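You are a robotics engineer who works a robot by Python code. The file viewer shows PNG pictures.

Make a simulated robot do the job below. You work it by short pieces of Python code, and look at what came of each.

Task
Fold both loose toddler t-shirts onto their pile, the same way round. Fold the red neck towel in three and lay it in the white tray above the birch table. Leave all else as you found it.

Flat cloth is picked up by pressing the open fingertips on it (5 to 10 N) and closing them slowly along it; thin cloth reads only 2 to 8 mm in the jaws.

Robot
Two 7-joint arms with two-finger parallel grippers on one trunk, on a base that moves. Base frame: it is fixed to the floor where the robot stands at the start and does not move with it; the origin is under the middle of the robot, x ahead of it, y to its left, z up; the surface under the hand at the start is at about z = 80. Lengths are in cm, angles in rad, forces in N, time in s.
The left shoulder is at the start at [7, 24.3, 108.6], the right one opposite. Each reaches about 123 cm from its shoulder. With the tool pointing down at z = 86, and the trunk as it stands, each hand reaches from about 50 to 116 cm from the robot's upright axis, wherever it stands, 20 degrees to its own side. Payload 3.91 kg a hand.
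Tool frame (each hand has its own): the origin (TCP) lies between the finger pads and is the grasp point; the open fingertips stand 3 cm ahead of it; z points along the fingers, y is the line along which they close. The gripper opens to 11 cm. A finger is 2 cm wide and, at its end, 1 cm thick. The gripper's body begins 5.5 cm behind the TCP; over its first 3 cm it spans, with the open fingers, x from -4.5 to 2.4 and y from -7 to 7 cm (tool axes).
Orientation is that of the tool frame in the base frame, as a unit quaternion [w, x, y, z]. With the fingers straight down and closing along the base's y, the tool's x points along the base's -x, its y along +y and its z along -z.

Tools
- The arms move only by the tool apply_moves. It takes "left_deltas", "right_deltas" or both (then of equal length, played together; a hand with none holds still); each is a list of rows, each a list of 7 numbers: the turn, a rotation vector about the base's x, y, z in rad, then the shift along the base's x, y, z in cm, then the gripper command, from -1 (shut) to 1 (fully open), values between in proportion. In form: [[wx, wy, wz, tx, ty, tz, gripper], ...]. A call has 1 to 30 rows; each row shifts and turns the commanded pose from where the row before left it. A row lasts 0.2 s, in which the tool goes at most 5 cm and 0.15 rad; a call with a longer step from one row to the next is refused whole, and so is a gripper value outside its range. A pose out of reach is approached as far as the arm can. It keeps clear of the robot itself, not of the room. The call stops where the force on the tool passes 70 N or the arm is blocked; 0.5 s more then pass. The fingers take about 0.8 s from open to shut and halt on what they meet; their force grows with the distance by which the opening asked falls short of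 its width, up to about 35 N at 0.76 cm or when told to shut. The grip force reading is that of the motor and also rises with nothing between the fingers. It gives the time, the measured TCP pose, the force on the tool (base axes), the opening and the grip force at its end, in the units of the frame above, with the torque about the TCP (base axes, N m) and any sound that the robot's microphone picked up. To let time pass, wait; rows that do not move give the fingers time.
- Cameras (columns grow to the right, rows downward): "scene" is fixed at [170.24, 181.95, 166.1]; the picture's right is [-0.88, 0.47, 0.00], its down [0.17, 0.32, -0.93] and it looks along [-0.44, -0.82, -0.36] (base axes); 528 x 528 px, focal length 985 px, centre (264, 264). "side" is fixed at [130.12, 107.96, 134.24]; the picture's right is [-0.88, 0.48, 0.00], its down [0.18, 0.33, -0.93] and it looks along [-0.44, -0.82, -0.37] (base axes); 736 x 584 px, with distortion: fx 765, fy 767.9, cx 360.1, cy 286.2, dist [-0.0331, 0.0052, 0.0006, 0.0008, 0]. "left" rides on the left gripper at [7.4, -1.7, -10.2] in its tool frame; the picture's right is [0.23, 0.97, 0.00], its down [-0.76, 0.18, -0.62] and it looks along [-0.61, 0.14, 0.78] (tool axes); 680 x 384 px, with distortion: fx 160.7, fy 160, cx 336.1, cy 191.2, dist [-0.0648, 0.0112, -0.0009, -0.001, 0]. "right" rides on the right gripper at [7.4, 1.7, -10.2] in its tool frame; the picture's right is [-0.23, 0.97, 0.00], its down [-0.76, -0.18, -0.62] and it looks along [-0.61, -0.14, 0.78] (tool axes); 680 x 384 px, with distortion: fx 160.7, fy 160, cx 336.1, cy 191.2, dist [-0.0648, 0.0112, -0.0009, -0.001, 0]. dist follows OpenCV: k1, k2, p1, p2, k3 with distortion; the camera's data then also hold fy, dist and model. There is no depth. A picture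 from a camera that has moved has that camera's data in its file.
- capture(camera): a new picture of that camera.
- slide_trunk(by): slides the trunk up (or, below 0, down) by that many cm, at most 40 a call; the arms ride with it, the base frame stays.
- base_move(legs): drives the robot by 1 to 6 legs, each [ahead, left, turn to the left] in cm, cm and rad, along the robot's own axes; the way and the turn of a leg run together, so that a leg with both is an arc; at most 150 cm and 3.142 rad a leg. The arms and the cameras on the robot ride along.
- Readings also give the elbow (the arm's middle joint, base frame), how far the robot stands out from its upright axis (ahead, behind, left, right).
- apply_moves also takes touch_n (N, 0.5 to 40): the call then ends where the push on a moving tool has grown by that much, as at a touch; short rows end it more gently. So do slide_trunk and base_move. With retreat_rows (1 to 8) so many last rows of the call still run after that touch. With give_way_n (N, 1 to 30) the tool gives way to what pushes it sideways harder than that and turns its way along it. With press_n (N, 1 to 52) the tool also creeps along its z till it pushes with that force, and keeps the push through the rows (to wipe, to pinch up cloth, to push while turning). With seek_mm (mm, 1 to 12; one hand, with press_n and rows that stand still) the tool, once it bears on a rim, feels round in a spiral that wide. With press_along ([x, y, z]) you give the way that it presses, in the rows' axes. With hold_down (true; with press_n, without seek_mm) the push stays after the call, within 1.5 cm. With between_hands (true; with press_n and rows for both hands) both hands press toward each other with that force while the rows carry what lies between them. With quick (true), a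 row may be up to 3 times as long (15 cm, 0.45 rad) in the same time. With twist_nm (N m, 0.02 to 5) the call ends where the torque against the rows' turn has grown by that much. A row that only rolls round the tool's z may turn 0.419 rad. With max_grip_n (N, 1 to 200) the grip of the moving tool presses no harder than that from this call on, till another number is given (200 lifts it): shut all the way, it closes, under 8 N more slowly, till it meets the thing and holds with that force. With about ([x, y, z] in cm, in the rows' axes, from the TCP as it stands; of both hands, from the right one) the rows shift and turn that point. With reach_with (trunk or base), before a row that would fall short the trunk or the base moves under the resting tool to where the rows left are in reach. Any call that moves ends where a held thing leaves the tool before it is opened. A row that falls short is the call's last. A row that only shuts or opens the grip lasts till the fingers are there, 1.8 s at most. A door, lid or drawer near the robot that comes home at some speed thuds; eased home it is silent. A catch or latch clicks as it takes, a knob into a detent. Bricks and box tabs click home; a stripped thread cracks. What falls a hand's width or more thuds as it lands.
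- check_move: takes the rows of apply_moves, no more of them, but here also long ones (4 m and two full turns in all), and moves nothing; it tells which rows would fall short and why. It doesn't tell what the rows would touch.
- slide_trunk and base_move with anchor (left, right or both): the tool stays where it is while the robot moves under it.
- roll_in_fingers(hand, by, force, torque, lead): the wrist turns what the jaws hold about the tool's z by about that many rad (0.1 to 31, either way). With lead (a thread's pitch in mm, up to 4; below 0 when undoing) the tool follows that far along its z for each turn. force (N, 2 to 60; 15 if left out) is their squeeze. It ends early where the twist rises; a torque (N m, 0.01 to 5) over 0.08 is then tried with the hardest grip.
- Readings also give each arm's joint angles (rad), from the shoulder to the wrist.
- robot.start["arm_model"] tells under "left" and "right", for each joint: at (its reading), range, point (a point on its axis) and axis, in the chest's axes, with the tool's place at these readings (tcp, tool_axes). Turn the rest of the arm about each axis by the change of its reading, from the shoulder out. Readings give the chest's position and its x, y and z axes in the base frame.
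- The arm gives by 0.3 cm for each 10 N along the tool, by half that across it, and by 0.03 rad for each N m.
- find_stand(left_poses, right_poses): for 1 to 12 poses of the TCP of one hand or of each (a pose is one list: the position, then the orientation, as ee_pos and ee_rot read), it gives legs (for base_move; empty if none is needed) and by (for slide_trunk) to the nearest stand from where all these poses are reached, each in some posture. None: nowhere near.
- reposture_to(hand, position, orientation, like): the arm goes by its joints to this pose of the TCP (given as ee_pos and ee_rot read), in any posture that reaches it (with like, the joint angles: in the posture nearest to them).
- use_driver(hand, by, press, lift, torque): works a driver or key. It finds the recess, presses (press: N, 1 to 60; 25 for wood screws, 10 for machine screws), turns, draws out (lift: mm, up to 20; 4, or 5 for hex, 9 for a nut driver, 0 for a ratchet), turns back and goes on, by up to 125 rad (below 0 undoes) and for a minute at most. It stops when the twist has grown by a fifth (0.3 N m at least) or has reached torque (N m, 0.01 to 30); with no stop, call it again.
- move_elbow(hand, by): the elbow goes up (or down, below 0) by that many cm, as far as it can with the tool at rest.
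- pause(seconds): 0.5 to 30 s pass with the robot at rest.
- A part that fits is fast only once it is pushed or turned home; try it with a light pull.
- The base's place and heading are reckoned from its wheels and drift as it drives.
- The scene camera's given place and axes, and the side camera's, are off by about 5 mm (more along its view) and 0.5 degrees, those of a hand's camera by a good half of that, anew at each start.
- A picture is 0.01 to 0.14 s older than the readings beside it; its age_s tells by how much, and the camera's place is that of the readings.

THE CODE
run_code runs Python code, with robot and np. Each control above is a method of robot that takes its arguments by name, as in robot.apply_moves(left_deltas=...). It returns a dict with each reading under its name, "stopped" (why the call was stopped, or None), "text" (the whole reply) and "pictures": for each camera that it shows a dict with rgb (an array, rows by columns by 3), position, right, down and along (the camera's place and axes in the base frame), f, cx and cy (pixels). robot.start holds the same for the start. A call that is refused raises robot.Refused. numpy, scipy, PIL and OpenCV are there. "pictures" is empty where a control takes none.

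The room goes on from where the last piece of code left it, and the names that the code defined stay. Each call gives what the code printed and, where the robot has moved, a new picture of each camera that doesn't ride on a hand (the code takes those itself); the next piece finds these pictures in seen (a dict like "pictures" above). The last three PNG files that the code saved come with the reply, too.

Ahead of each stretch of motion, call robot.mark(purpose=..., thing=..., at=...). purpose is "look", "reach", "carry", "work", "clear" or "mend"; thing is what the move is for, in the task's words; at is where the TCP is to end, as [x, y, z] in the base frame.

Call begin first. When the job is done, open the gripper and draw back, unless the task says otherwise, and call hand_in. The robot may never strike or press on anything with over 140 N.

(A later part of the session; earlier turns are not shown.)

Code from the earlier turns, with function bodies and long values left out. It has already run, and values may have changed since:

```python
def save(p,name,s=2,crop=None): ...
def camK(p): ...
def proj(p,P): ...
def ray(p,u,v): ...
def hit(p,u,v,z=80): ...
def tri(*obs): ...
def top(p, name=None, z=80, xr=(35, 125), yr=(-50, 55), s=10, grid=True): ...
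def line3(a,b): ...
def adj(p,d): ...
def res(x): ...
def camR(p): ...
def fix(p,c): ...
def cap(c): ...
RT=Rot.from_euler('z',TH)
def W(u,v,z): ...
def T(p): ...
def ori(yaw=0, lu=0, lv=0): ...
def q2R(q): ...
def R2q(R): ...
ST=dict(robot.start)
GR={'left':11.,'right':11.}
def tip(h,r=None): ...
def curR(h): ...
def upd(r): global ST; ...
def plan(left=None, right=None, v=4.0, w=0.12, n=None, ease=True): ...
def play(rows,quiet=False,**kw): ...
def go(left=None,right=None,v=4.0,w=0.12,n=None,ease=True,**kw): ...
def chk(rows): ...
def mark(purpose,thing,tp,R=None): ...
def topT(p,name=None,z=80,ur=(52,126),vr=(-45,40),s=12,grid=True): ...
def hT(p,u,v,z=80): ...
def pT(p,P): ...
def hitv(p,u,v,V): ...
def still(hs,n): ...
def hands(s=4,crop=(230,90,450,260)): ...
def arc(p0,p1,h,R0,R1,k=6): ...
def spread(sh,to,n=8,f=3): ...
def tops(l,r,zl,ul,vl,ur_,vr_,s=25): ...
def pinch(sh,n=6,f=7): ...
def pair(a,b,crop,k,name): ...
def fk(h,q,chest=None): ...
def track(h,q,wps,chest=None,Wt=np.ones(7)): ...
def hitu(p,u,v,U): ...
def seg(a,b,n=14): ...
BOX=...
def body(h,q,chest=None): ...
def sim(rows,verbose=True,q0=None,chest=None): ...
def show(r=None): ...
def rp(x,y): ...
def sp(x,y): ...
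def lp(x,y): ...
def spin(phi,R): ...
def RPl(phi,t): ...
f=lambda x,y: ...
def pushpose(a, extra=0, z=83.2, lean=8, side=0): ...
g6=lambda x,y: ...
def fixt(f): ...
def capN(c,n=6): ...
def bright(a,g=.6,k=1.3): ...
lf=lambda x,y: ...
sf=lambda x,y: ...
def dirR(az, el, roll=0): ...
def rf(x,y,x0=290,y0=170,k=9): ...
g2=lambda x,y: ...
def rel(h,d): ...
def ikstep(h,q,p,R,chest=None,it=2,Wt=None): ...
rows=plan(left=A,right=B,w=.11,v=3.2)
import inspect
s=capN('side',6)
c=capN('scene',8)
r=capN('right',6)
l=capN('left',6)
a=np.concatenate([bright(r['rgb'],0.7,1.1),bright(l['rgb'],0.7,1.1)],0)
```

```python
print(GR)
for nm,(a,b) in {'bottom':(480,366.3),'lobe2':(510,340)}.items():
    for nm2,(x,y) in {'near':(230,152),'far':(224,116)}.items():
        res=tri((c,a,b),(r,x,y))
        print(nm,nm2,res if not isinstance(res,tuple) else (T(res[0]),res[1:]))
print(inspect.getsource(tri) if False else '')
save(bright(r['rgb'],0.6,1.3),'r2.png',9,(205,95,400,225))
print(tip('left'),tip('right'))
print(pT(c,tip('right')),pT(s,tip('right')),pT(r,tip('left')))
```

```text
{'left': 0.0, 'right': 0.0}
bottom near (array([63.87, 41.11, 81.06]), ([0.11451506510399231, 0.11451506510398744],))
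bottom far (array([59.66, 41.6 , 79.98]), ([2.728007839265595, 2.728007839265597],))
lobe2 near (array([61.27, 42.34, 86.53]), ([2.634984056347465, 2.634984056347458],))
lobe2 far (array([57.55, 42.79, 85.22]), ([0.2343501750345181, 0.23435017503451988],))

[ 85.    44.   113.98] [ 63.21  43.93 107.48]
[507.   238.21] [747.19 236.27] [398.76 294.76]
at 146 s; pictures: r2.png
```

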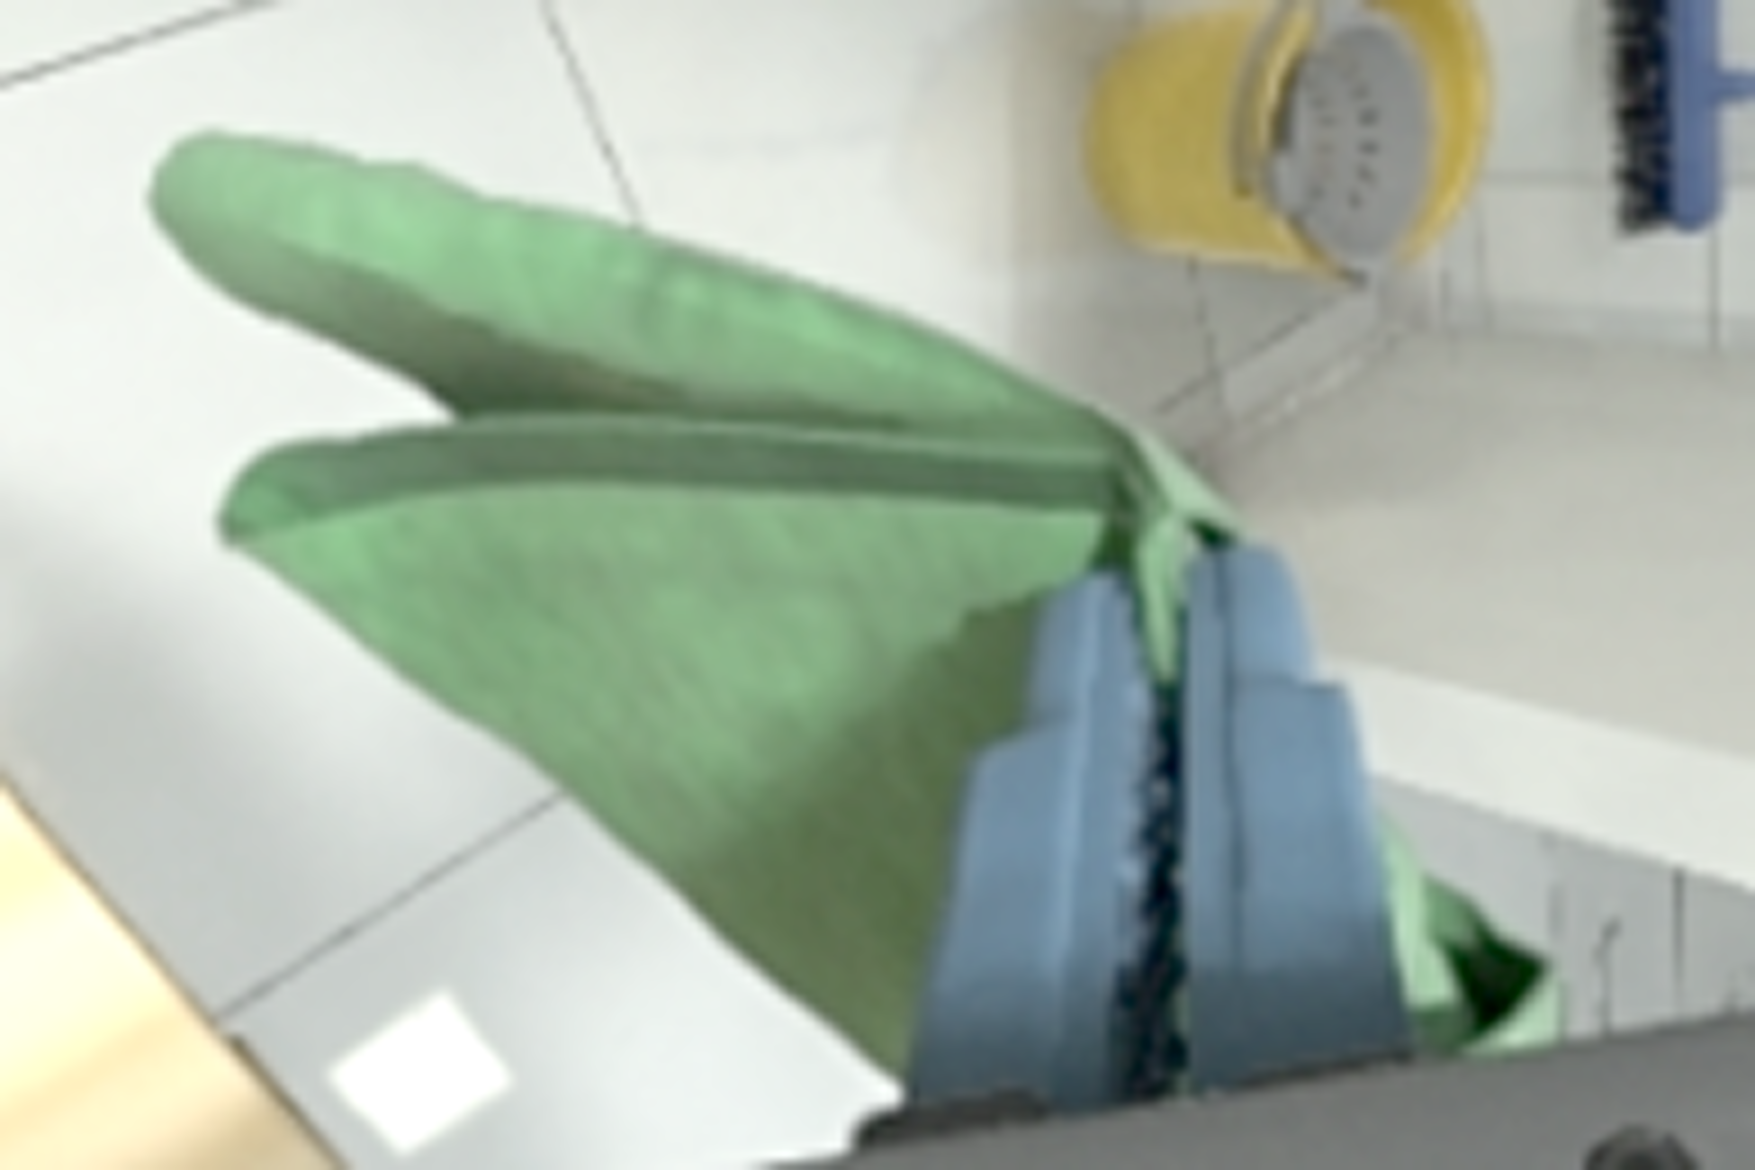

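```python
print(BOX)
rows=plan(left=[((89,42,113.5),ori(-165,-10,10),None),((91,37,112.5),ori(-135,-18,8),None),((90,32.5,112),ori(-105,-25,5),None)],
          right=[((70,34,116),ori(28,-8,-32),None),((80,21,120),ori(58,-20,-14),None),((90,12,121),ori(90,-30,0),None)],v=3.0,w=0.12)
print({k:len(v) for k,v in rows.items()})
print(chk(rows)); sim(rows)
```

```text
{'shelf': ((97, -39, 112.4), (121, 0.5, 118.8)), 'wall': ((121.3, -60, 0), (135, 14, 250)), 'pile': ((62.5, -36.5, 80), (80, -21, 85.5)), 'table': ((58.5, -40.3, 70), (120.5, 34.4, 80)), 'bracket': ((103, -39, 110), (121, 0.5, 112.6))}
{'left_deltas': 18, 'right_deltas': 18}
18 rows: right hand would fall short: row 13, 14, 15, 16, 17, 18 (row 13: joint 7 at its end (1 is at the shoulder); short by 0.4 cm and 0.017 rad; another posture of the arm reaches the last pose; with reach_with the robot looks for a place from which the rows are in reach)
None
18 rows; tight: {'left joint': (0.16, 0, 7), 'right joint': (0.0, 12, 7)}
    left elbow [ 42.4   67.39 129.44] [ 1.98  1.24 -1.88  1.84  1.45 -1.26 -1.  ]
    right elbow [ 51.01 -29.99 144.78] [ 2.01 -0.03 -1.8   1.33 -1.56  1.22 -3.  ]
at 146 s; pictures: scene, side
```

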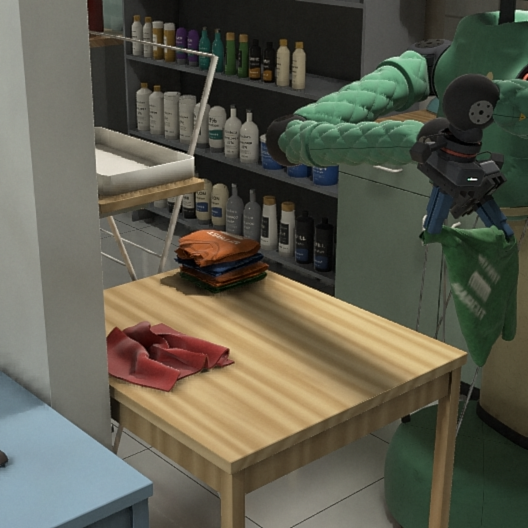

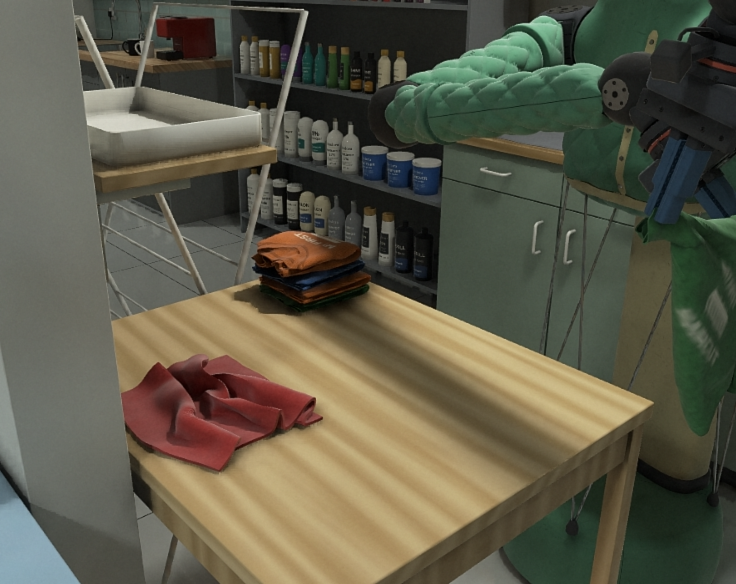

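```python
BOX['pile']=((62.5,-36.5,80),(80,-21,89))
rows=plan(left=[((88,40,113),ori(-192,-7,14),None),((93,24,111.5),ori(-186,-14,18),None),((95,7,110),ori(-180,-18,22),None)],
          right=[((66.5,38,117),ori(0,-3,-36),None),((72.5,21,120),ori(0,-8,-22),None),((75,4,119.5),ori(0,-12,-12),None)],v=3.5,w=0.12)
print({k:len(v) for k,v in rows.items()})
print(chk(rows)); sim(rows)
```

```text
{'left_deltas': 15, 'right_deltas': 15}
15 rows: every row is in reach
None
15 rows; tight: {'left joint': (0.11, 0, 7), 'left shelf': (6.04, 14, 'body'), 'right joint': (0.19, 1, 2), 'right rack': (-0.29, 12, 'upper')}
    left elbow [ 55.8   53.94 131.58] [ 1.86  0.89 -1.83  1.66  1.69 -1.03 -2.17]
    right elbow [ 51.14 -45.76 130.17] [ 1.7   0.25 -1.37  1.7  -1.55  1.51 -1.9 ]
at 146 s; pictures: scene, side
```

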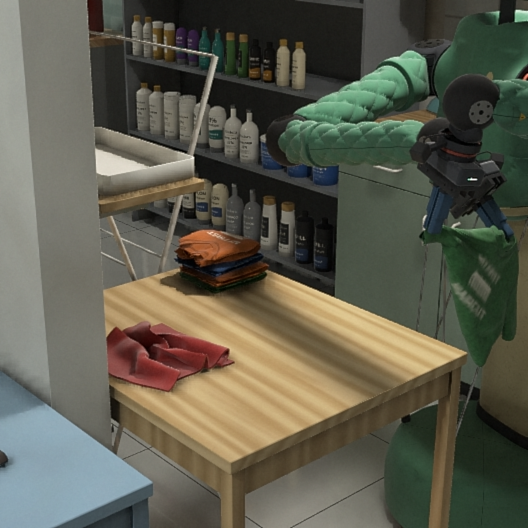

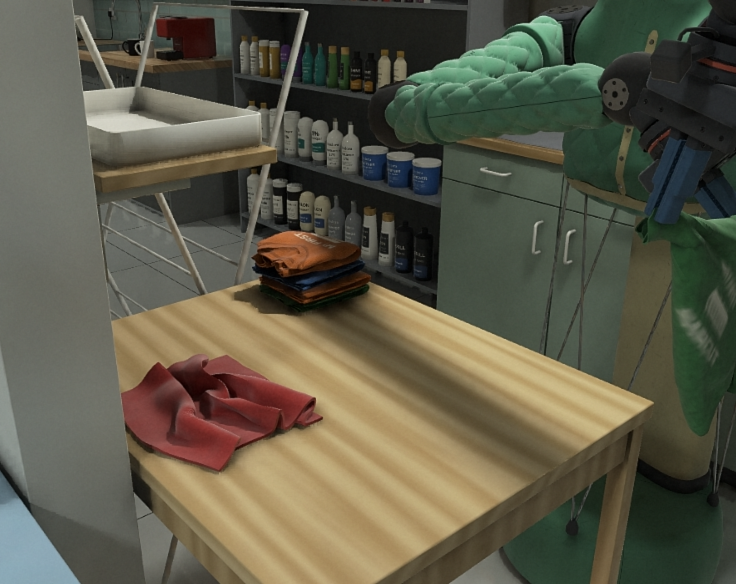

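```python
print({k:(v if not isinstance(v,dict) else {a:b for a,b in v.items()}) for k,v in ST.items() if k not in('pictures','text','arm_model')})
print('sign foot',hT(l,186,180,0),hT(l,139,187,0),'bucket',hT(l,150,124,0))
print(hT(r,314,53,0),hT(r,343,48,0),hT(r,328,110,0))
```

```text
{'stopped': None, 'clock': 145.6, 'left_ee_pos': [73.05, 61.99, 116.9], 'left_ee_rot': [0.094, 0.993, -0.039, 0.064], 'left_contact_force': [0.0, 0.0, -0.6], 'left_ft_torque': [-0.01, 0.06, 0.03], 'left_grip_width': 0.33, 'left_finger_force': 33.8, 'left_joint angles': [1.998, 1.344, -1.819, 1.656, 1.819, -1.552, -2.902], 'left_elbow': [21.6, 76.1, 128.2], 'right_ee_pos': [52.63, 54.44, 109.49], 'right_ee_rot': [-0.043, -0.101, 0.908, 0.404], 'right_contact_force': [-0.4, 0.4, 0.1], 'right_ft_torque': [-0.05, -0.09, -0.05], 'right_grip_width': 0.36, 'right_finger_force': 11.2, 'right_joint angles': [1.372, -0.216, -1.384, 1.543, -1.721, 0.948, -1.663], 'right_elbow': [58.2, -9.1, 112.9], 'trunk travel left (down, up)': [-67.1, 26.9], 'robot x, y, heading': [-0.34, 0.13, 0.001], 'stands out': [82.0, 27.0, 85.0, 32.0], 'chest position': [1.06, 0.86, 122.42], 'chest axes': [[1.0, -0.0001, -0.0087], [0.0001, 1.0, -0.007], [0.0087, 0.007, 0.9999]], "left joints allow a turn about the tool's z of": [0.0, -5.934], "right joints allow a turn about the tool's z of": [4.363, -1.222], 'left_mean force': [-0.04, -0.08, -0.53], 'right_mean force': [-0.36, 0.55, 0.11], 'the right forearm leant on something, up to 14 N': '', 'stopped in row 6 (left hand)': "the force on the tool changed by as much as was asked; the commanded pose now lies on the row's line, as far along as the tool got"}
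sign foot [ 40.   143.56   0.  ] [ 40.85 178.78  -0.  ] bucket [ 82.14 142.99   0.  ]
[ 42.52 143.75   0.  ] [ 42.63 179.15   0.  ] [ 85.24 143.92   0.  ]
at 146 s; pictures: none, as the robot has not moved
```

```python
rows=plan(left=[((88,41,113),ori(-190,-7,14),None),((92,31,112),ori(-180,-12,16),None)],
          right=[((66.5,40,116),ori(0,-2,-40),None),((71.8,31,121),ori(0,-5,-30),None)],v=3.5,w=0.12)
print(chk(rows)); q=sim(rows)
cp=np.array(ST['chest position']);ca=np.array(ST['chest axes']).T
d=RT.apply([0,16,0])
P={h:fk(h,q[h])[:2] for h in q}
for i in range(1,11):
    ch=(cp+d*i/10,ca)
    for h in q: q[h]=ikstep(h,q[h],*P[h],ch,4)
for h in q: print(h,q[h],T(fk(h,q[h],ch)[2][3]),np.linalg.norm(fk(h,q[h],ch)[0]-P[h][0]))
print(d)
```

```text
8 rows: every row is in reach
None
8 rows; tight: {'left joint': (0.12, 0, 7), 'right joint': (0.18, 0, 2), 'arms': (6.5, 7, 'fore/body')}
    left elbow [ 45.3   65.25 129.69] [ 1.93  1.18 -1.83  1.65  1.79 -1.29 -2.48]
    right elbow [ 55.85 -26.27 126.9 ] [ 1.63 -0.12 -1.29  1.46 -1.53  1.31 -1.78]
left [ 1.91  0.98 -1.83  1.68  1.76 -1.23 -2.24] [ 52.55  73.82 132.35] 5.317214951750687e-14
right [ 1.59  0.15 -1.25  1.68 -1.48  1.36 -1.83] [ 53.49 -24.84 124.77] 8.903074960742904e-14
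[-3.48 15.62  0.  ]
at 146 s; pictures: scene, side
```

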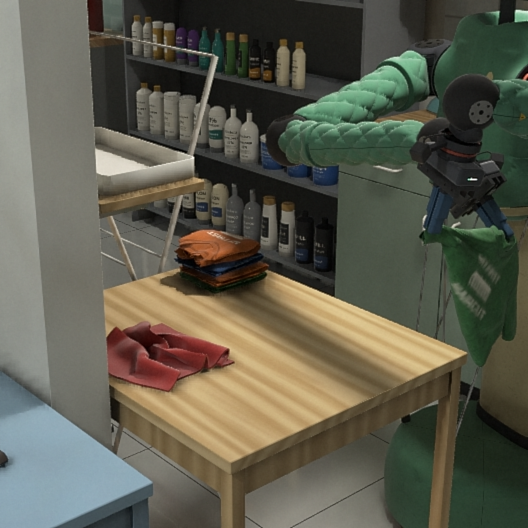

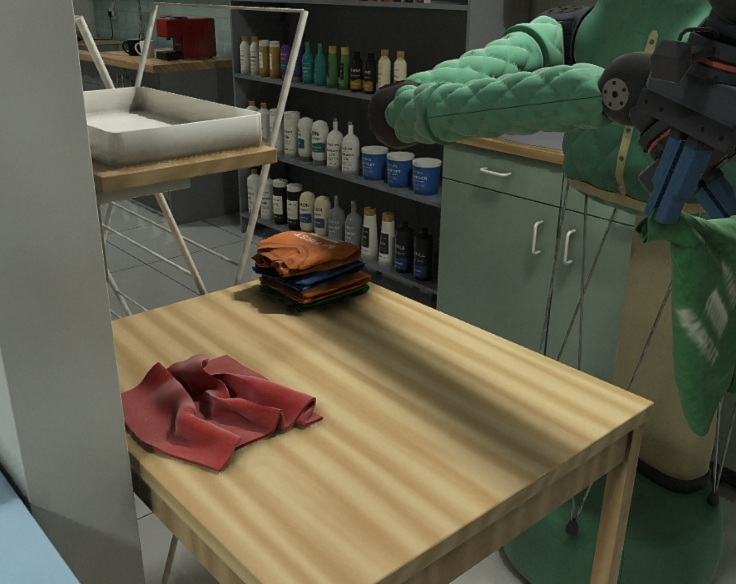

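```python
mark('work','green t-shirt',(71.8,31,121),ori(0,-5,-30))
play(rows)
s=capN('side',3); c=capN('scene',4); r=capN('right',3); l=capN('left',3)
save(bright(c['rgb'],0.7,1.2),'c2.png',5,(330,130,528,390))
save(bright(s['rgb'],0.7,1.2),'s2.png',3,(430,100,736,480))
a=np.concatenate([bright(r['rgb'],0.7,1.1),bright(l['rgb'],0.7,1.1)],0)
save(a,'h.png',2)
```

```text
t 148.1 stopped None
  left tip [ 91.99  31.09 112.01] w 0.33 ff 33.3 F [-0.17  0.14  0.  ] elb [ 44.83  64.7  129.9 ] q [ 1.92  1.18 -1.82  1.64  1.79 -1.3  -2.49]
  right tip [ 71.82  31.04 121.  ] w 0.36 ff 10.4 F [-0.13  0.34 -0.2 ] elb [ 55.62 -26.72 126.7 ] q [ 1.63 -0.13 -1.28  1.46 -1.53  1.32 -1.77]
at 149 s; pictures: scene, side, c2.png, s2.png, h.png
```

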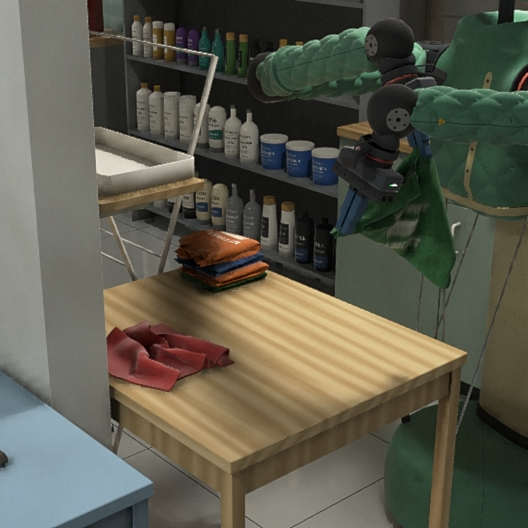

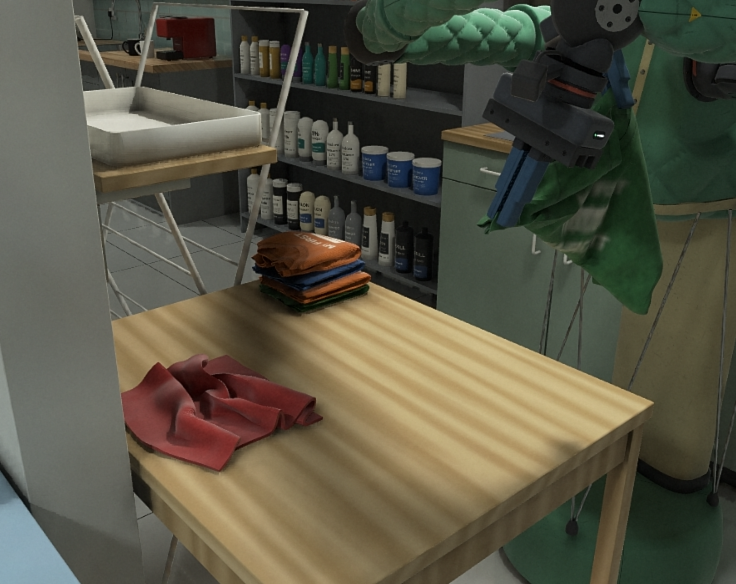

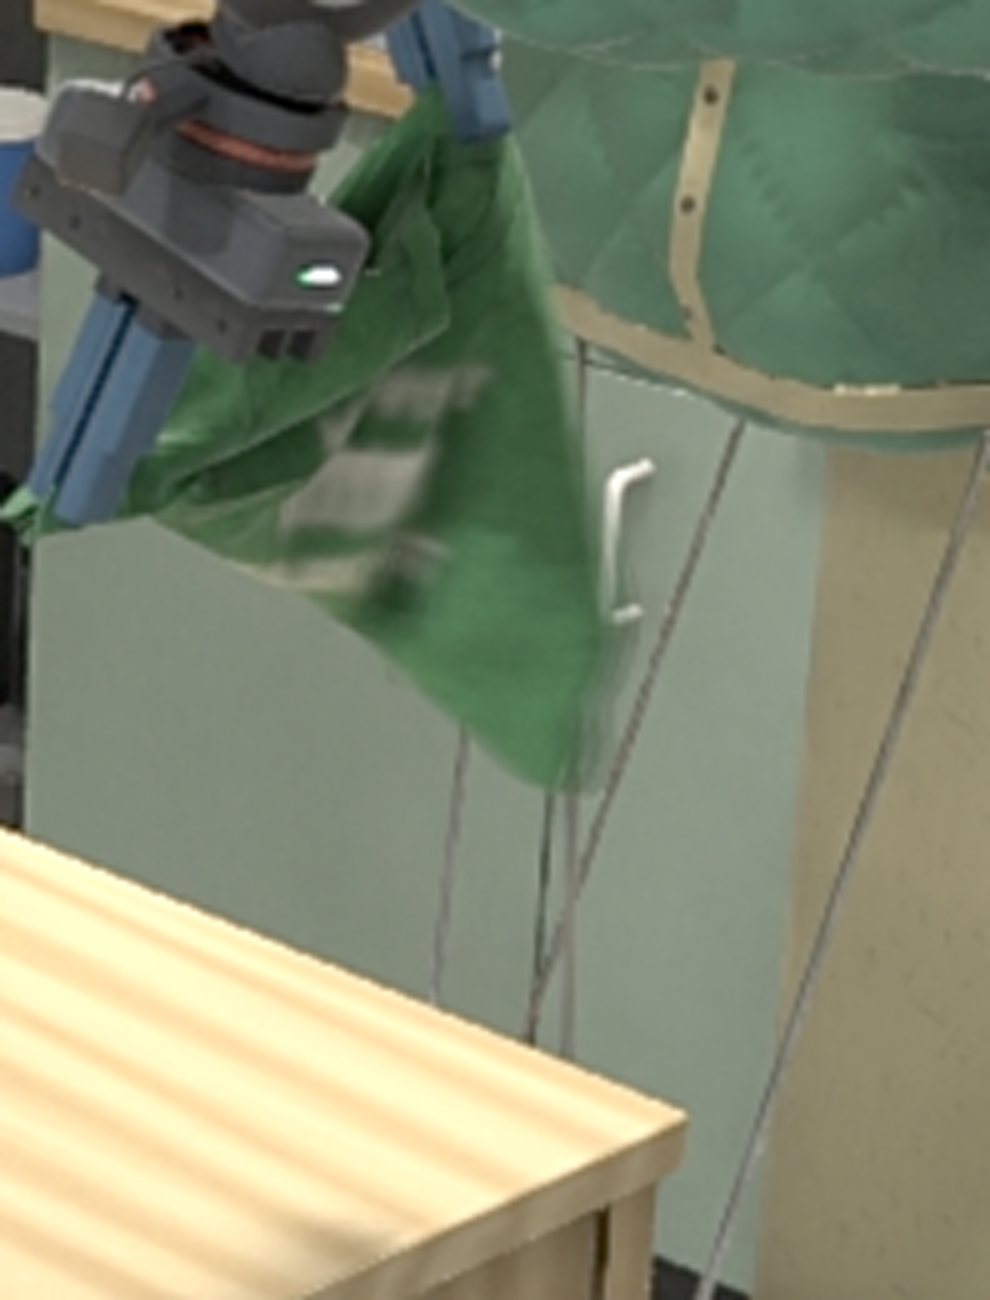

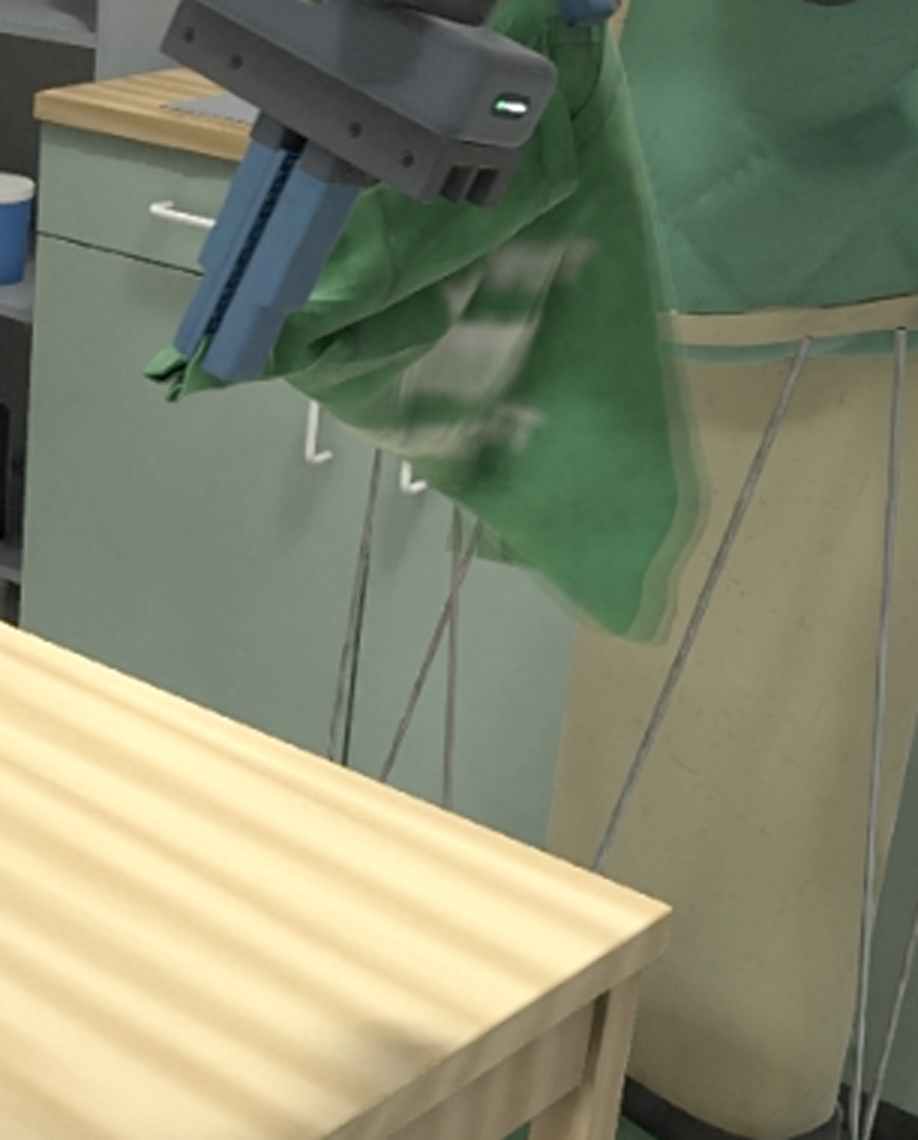

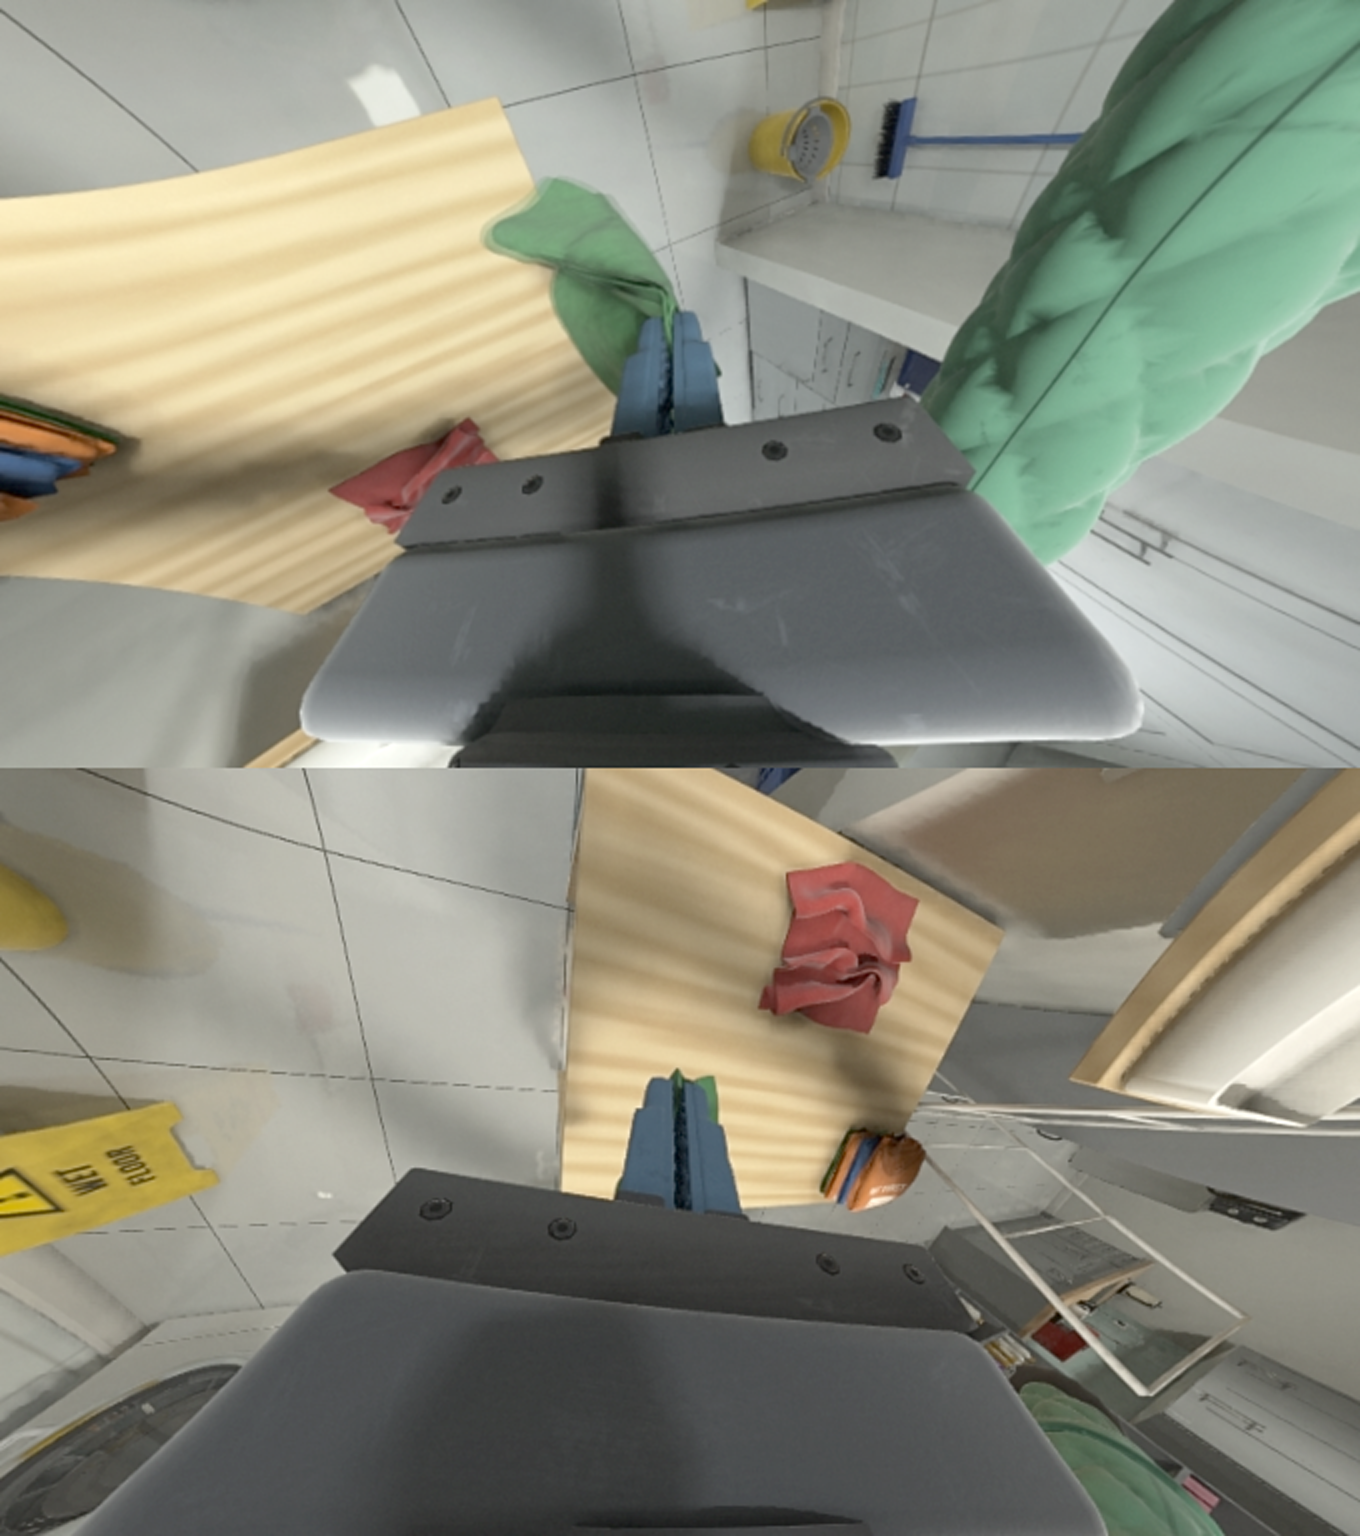

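```python
import time
s=capN('side',5); c=capN('scene',6); r=capN('right',5)
save(bright(c['rgb'],0.7,1.2),'c2.png',7,(325,130,480,310))
save(bright(s['rgb'],0.7,1.2),'s2.png',5,(465,70,690,330))
save(bright(r['rgb'],0.65,1.1),'r2.png',9,(225,70,385,225))
```

```text
at 152 s; pictures: c2.png, s2.png, r2.png
```

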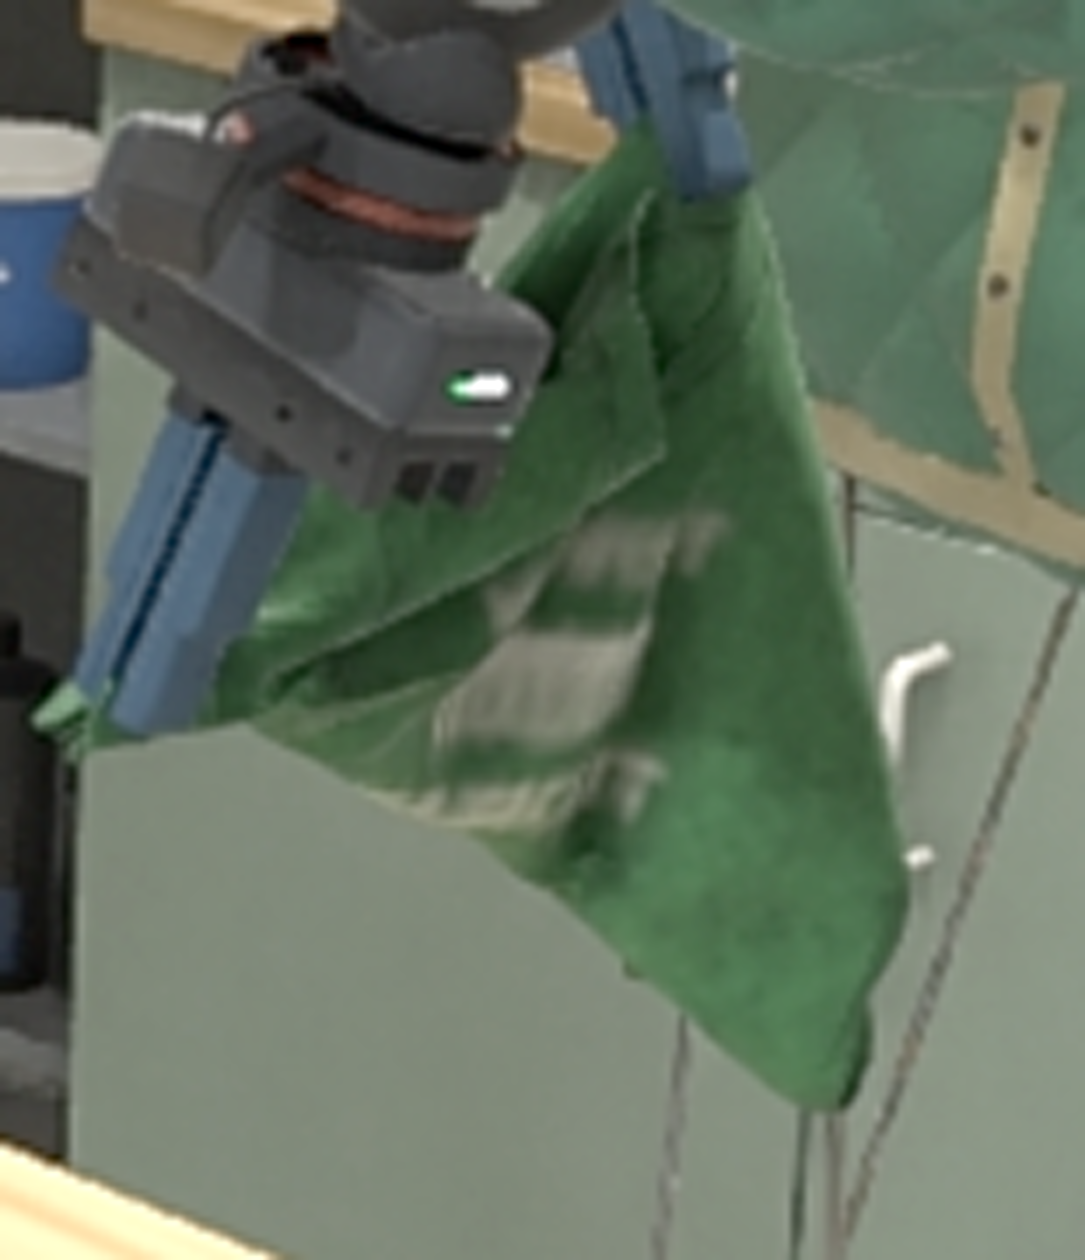

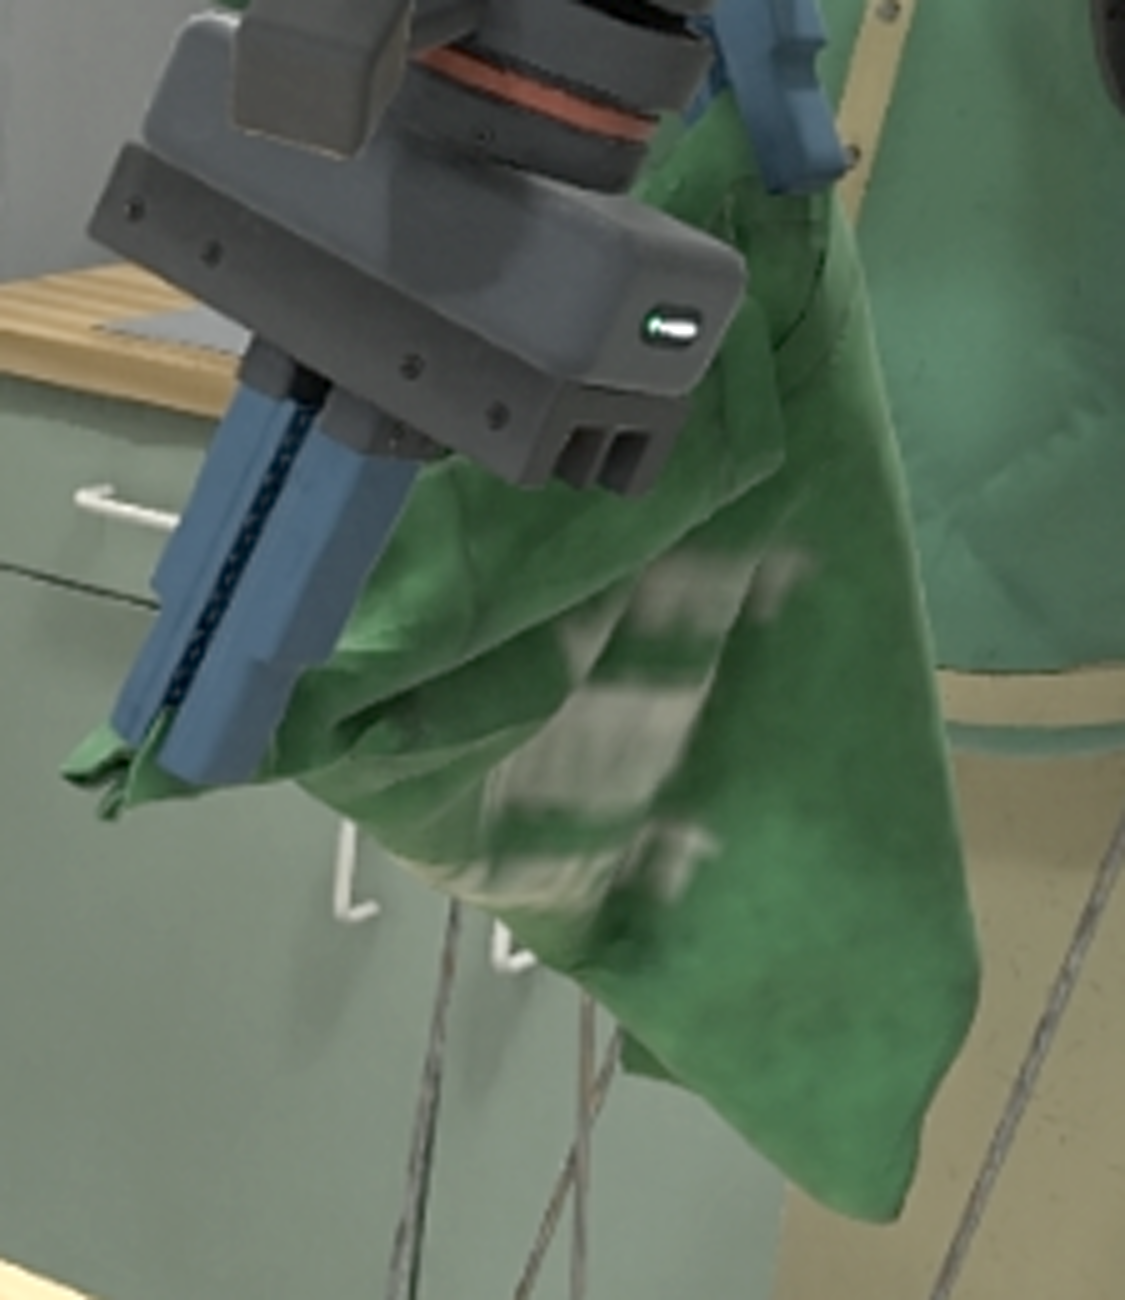

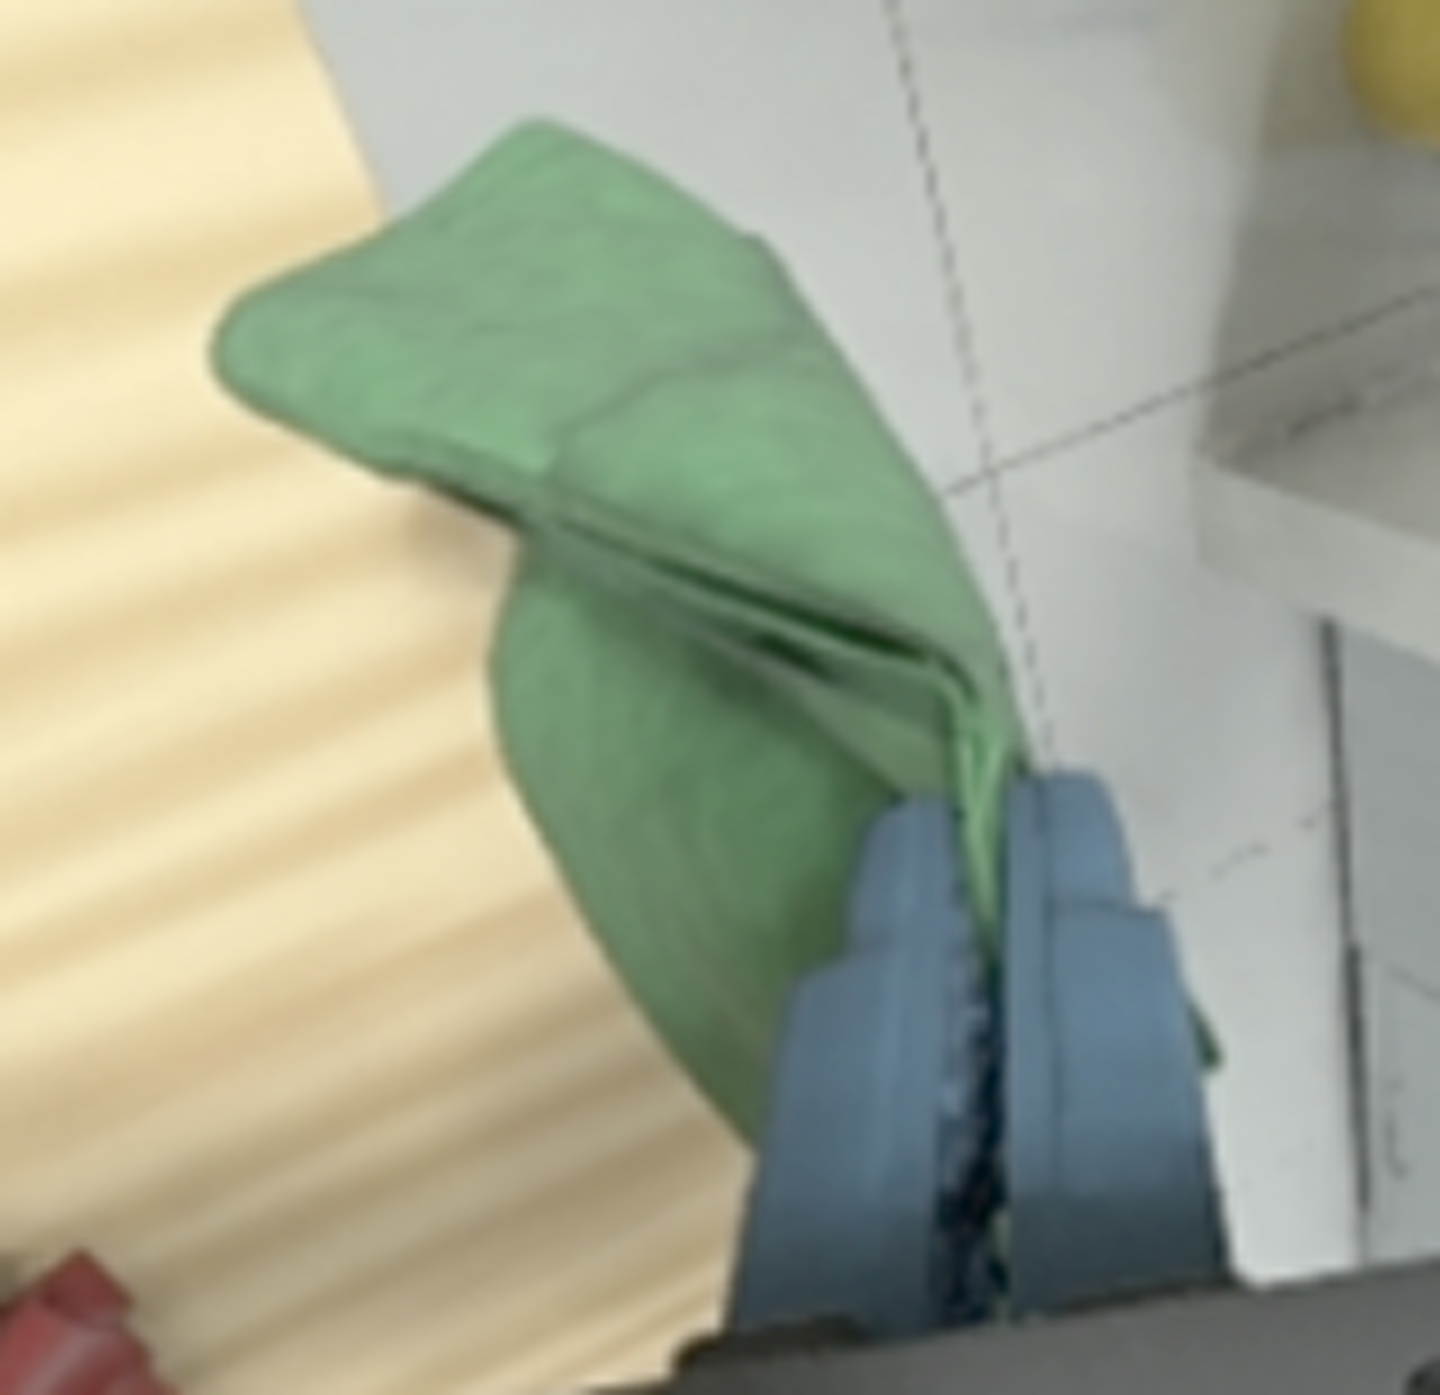

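```python
rows=plan(left=[((86.5,43,112),ori(-188,-8,14),None)],right=[((66.3,43,121),ori(0,-12,-32),None)],v=3.0,w=0.12)
print(chk(rows)); q=sim(rows)
d=RT.apply(np.array([-0.91,0,0.41])*4.8/10)
rows2={'right_deltas':[[0,0,0,*d,-1]]*10}
sim({**rows2,'left_deltas':[[0,0,0,0,0,0,-1]]*10},q0=q)
```

```text
6 rows: every row is in reach
None
6 rows; tight: {'left joint': (0.25, 5, 7), 'right joint': (0.11, 5, 2), 'arms': (6.07, 5, 'fore/body')}
    left elbow [ 37.91  70.27 127.16] [ 1.96  1.35 -1.82  1.67  1.8  -1.45 -2.75]
    right elbow [ 55.22 -17.   129.06] [ 1.68 -0.29 -1.33  1.44 -1.69  1.21 -1.6 ]
10 rows; tight: {'left joint': (0.25, 0, 7), 'right joint': (0.11, 0, 2), 'arms': (6.25, 0, 'fore/body')}
    left elbow [ 37.91  70.27 127.16] [ 1.96  1.35 -1.82  1.67  1.8  -1.45 -2.75]
    right elbow [ 55.04 -17.21 130.64] [ 1.71 -0.29 -1.32  1.52 -1.69  1.24 -1.51]
at 152 s; pictures: scene, side
```

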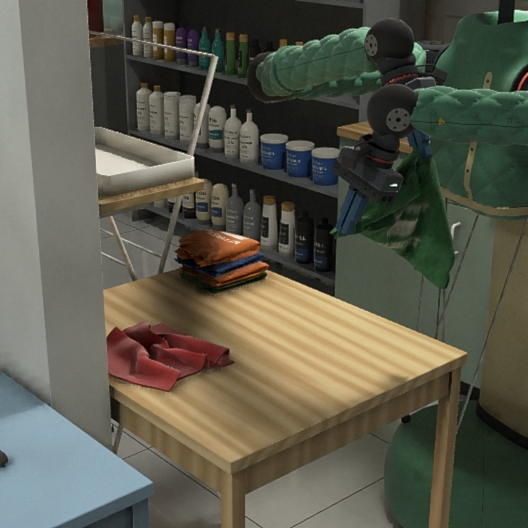

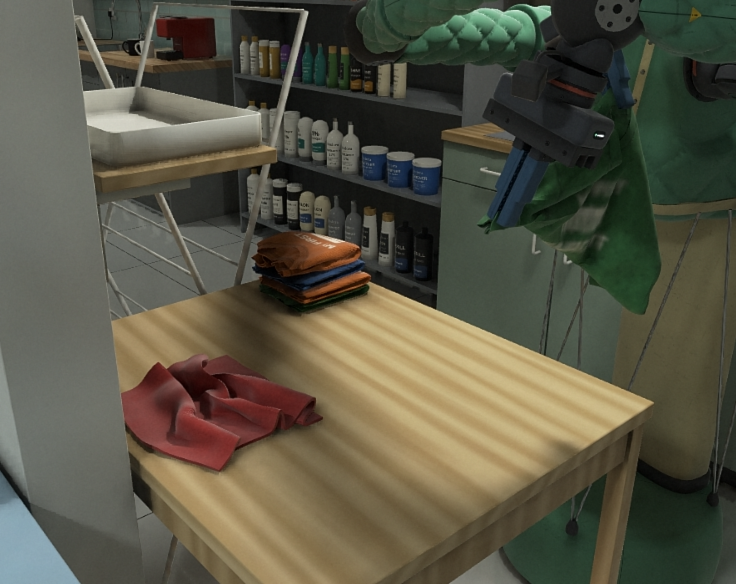

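```python
mark('mend','green t-shirt',(61.9,43,123),ori(0,-12,-32))
play(rows)
r_=play(rows2,max_grip_n=3,touch_n=8)
print(r_['text'][:600])
c=capN('scene',2); r=capN('right',2)
save(bright(c['rgb'],0.7,1.2),'c2.png',4,(370,130,528,440))
save(bright(r['rgb'],0.65,1.1),'r2.png',6,(175,50,405,235))
```

```text
t 154.4 stopped None
  left tip [ 86.41  42.96 112.07] w 0.33 ff 33.5 F [-0.1   0.02  0.2 ] elb [ 37.74  69.66 127.5 ] q [ 1.95  1.35 -1.8   1.67  1.79 -1.45 -2.74]
  right tip [ 66.24  43.03 121.07] w 0.36 ff 10.7 F [ 0.36  0.23 -0.7 ] elb [ 54.86 -17.74 129.3 ] q [ 1.69 -0.29 -1.34  1.44 -1.68  1.21 -1.6 ]
t 157.0 stopped None
  left tip [ 86.3   43.01 112.14] w 0.33 ff 33.9 F [-5.04 -0.11  2.6 ] elb [ 37.74  69.66 127.6 ] q [ 1.95  1.35 -1.8   1.67  1.8  -1.46 -2.74]
  right tip [ 62.05  43.11 122.89] w 0.42 ff 4.2 F [ 5.68 -0.24 -2.8 ] elb [ 54.74 -17.82 130.5 ] q [ 1.71 -0.29 -1.32  1.52 -1.7   1.24 -1.51]
clock: 157.0
left_ee_pos: [74.36, 61.35, 115.03]
left_ee_rot: [0.108, 0.99, 0.043, 0.086]
left_contact_force: [-4.9, -1.2, 2.6]
left_ft_torque: [-0.06, 0.26, -0.04]
left_grip_width: 0.33
left_finger_force: 33.9
left_joint angles: [1.95, 1.349, -1.801, 1.669, 1.798, -1.456, -2.738]
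left_elbow: [21.7, 76.2, 127.6]
right_ee_pos: [50.94, 53.9, 125.38]
right_ee_rot: [0.076, -0.102, 0.951, 0.283]
right_contact_force: [5.6, 1.0, -2.8]
right_ft_torque: [-0.02, -0.07, -0.07]
right_grip_width: 0.42
right_finger_force: 4.2
right_joint angles: [1.707, -0.286, -1.316, 1.52, -1.703, 1.241, -1.506]
right_elb
at 157 s; pictures: scene, side, c2.png, r2.png
```

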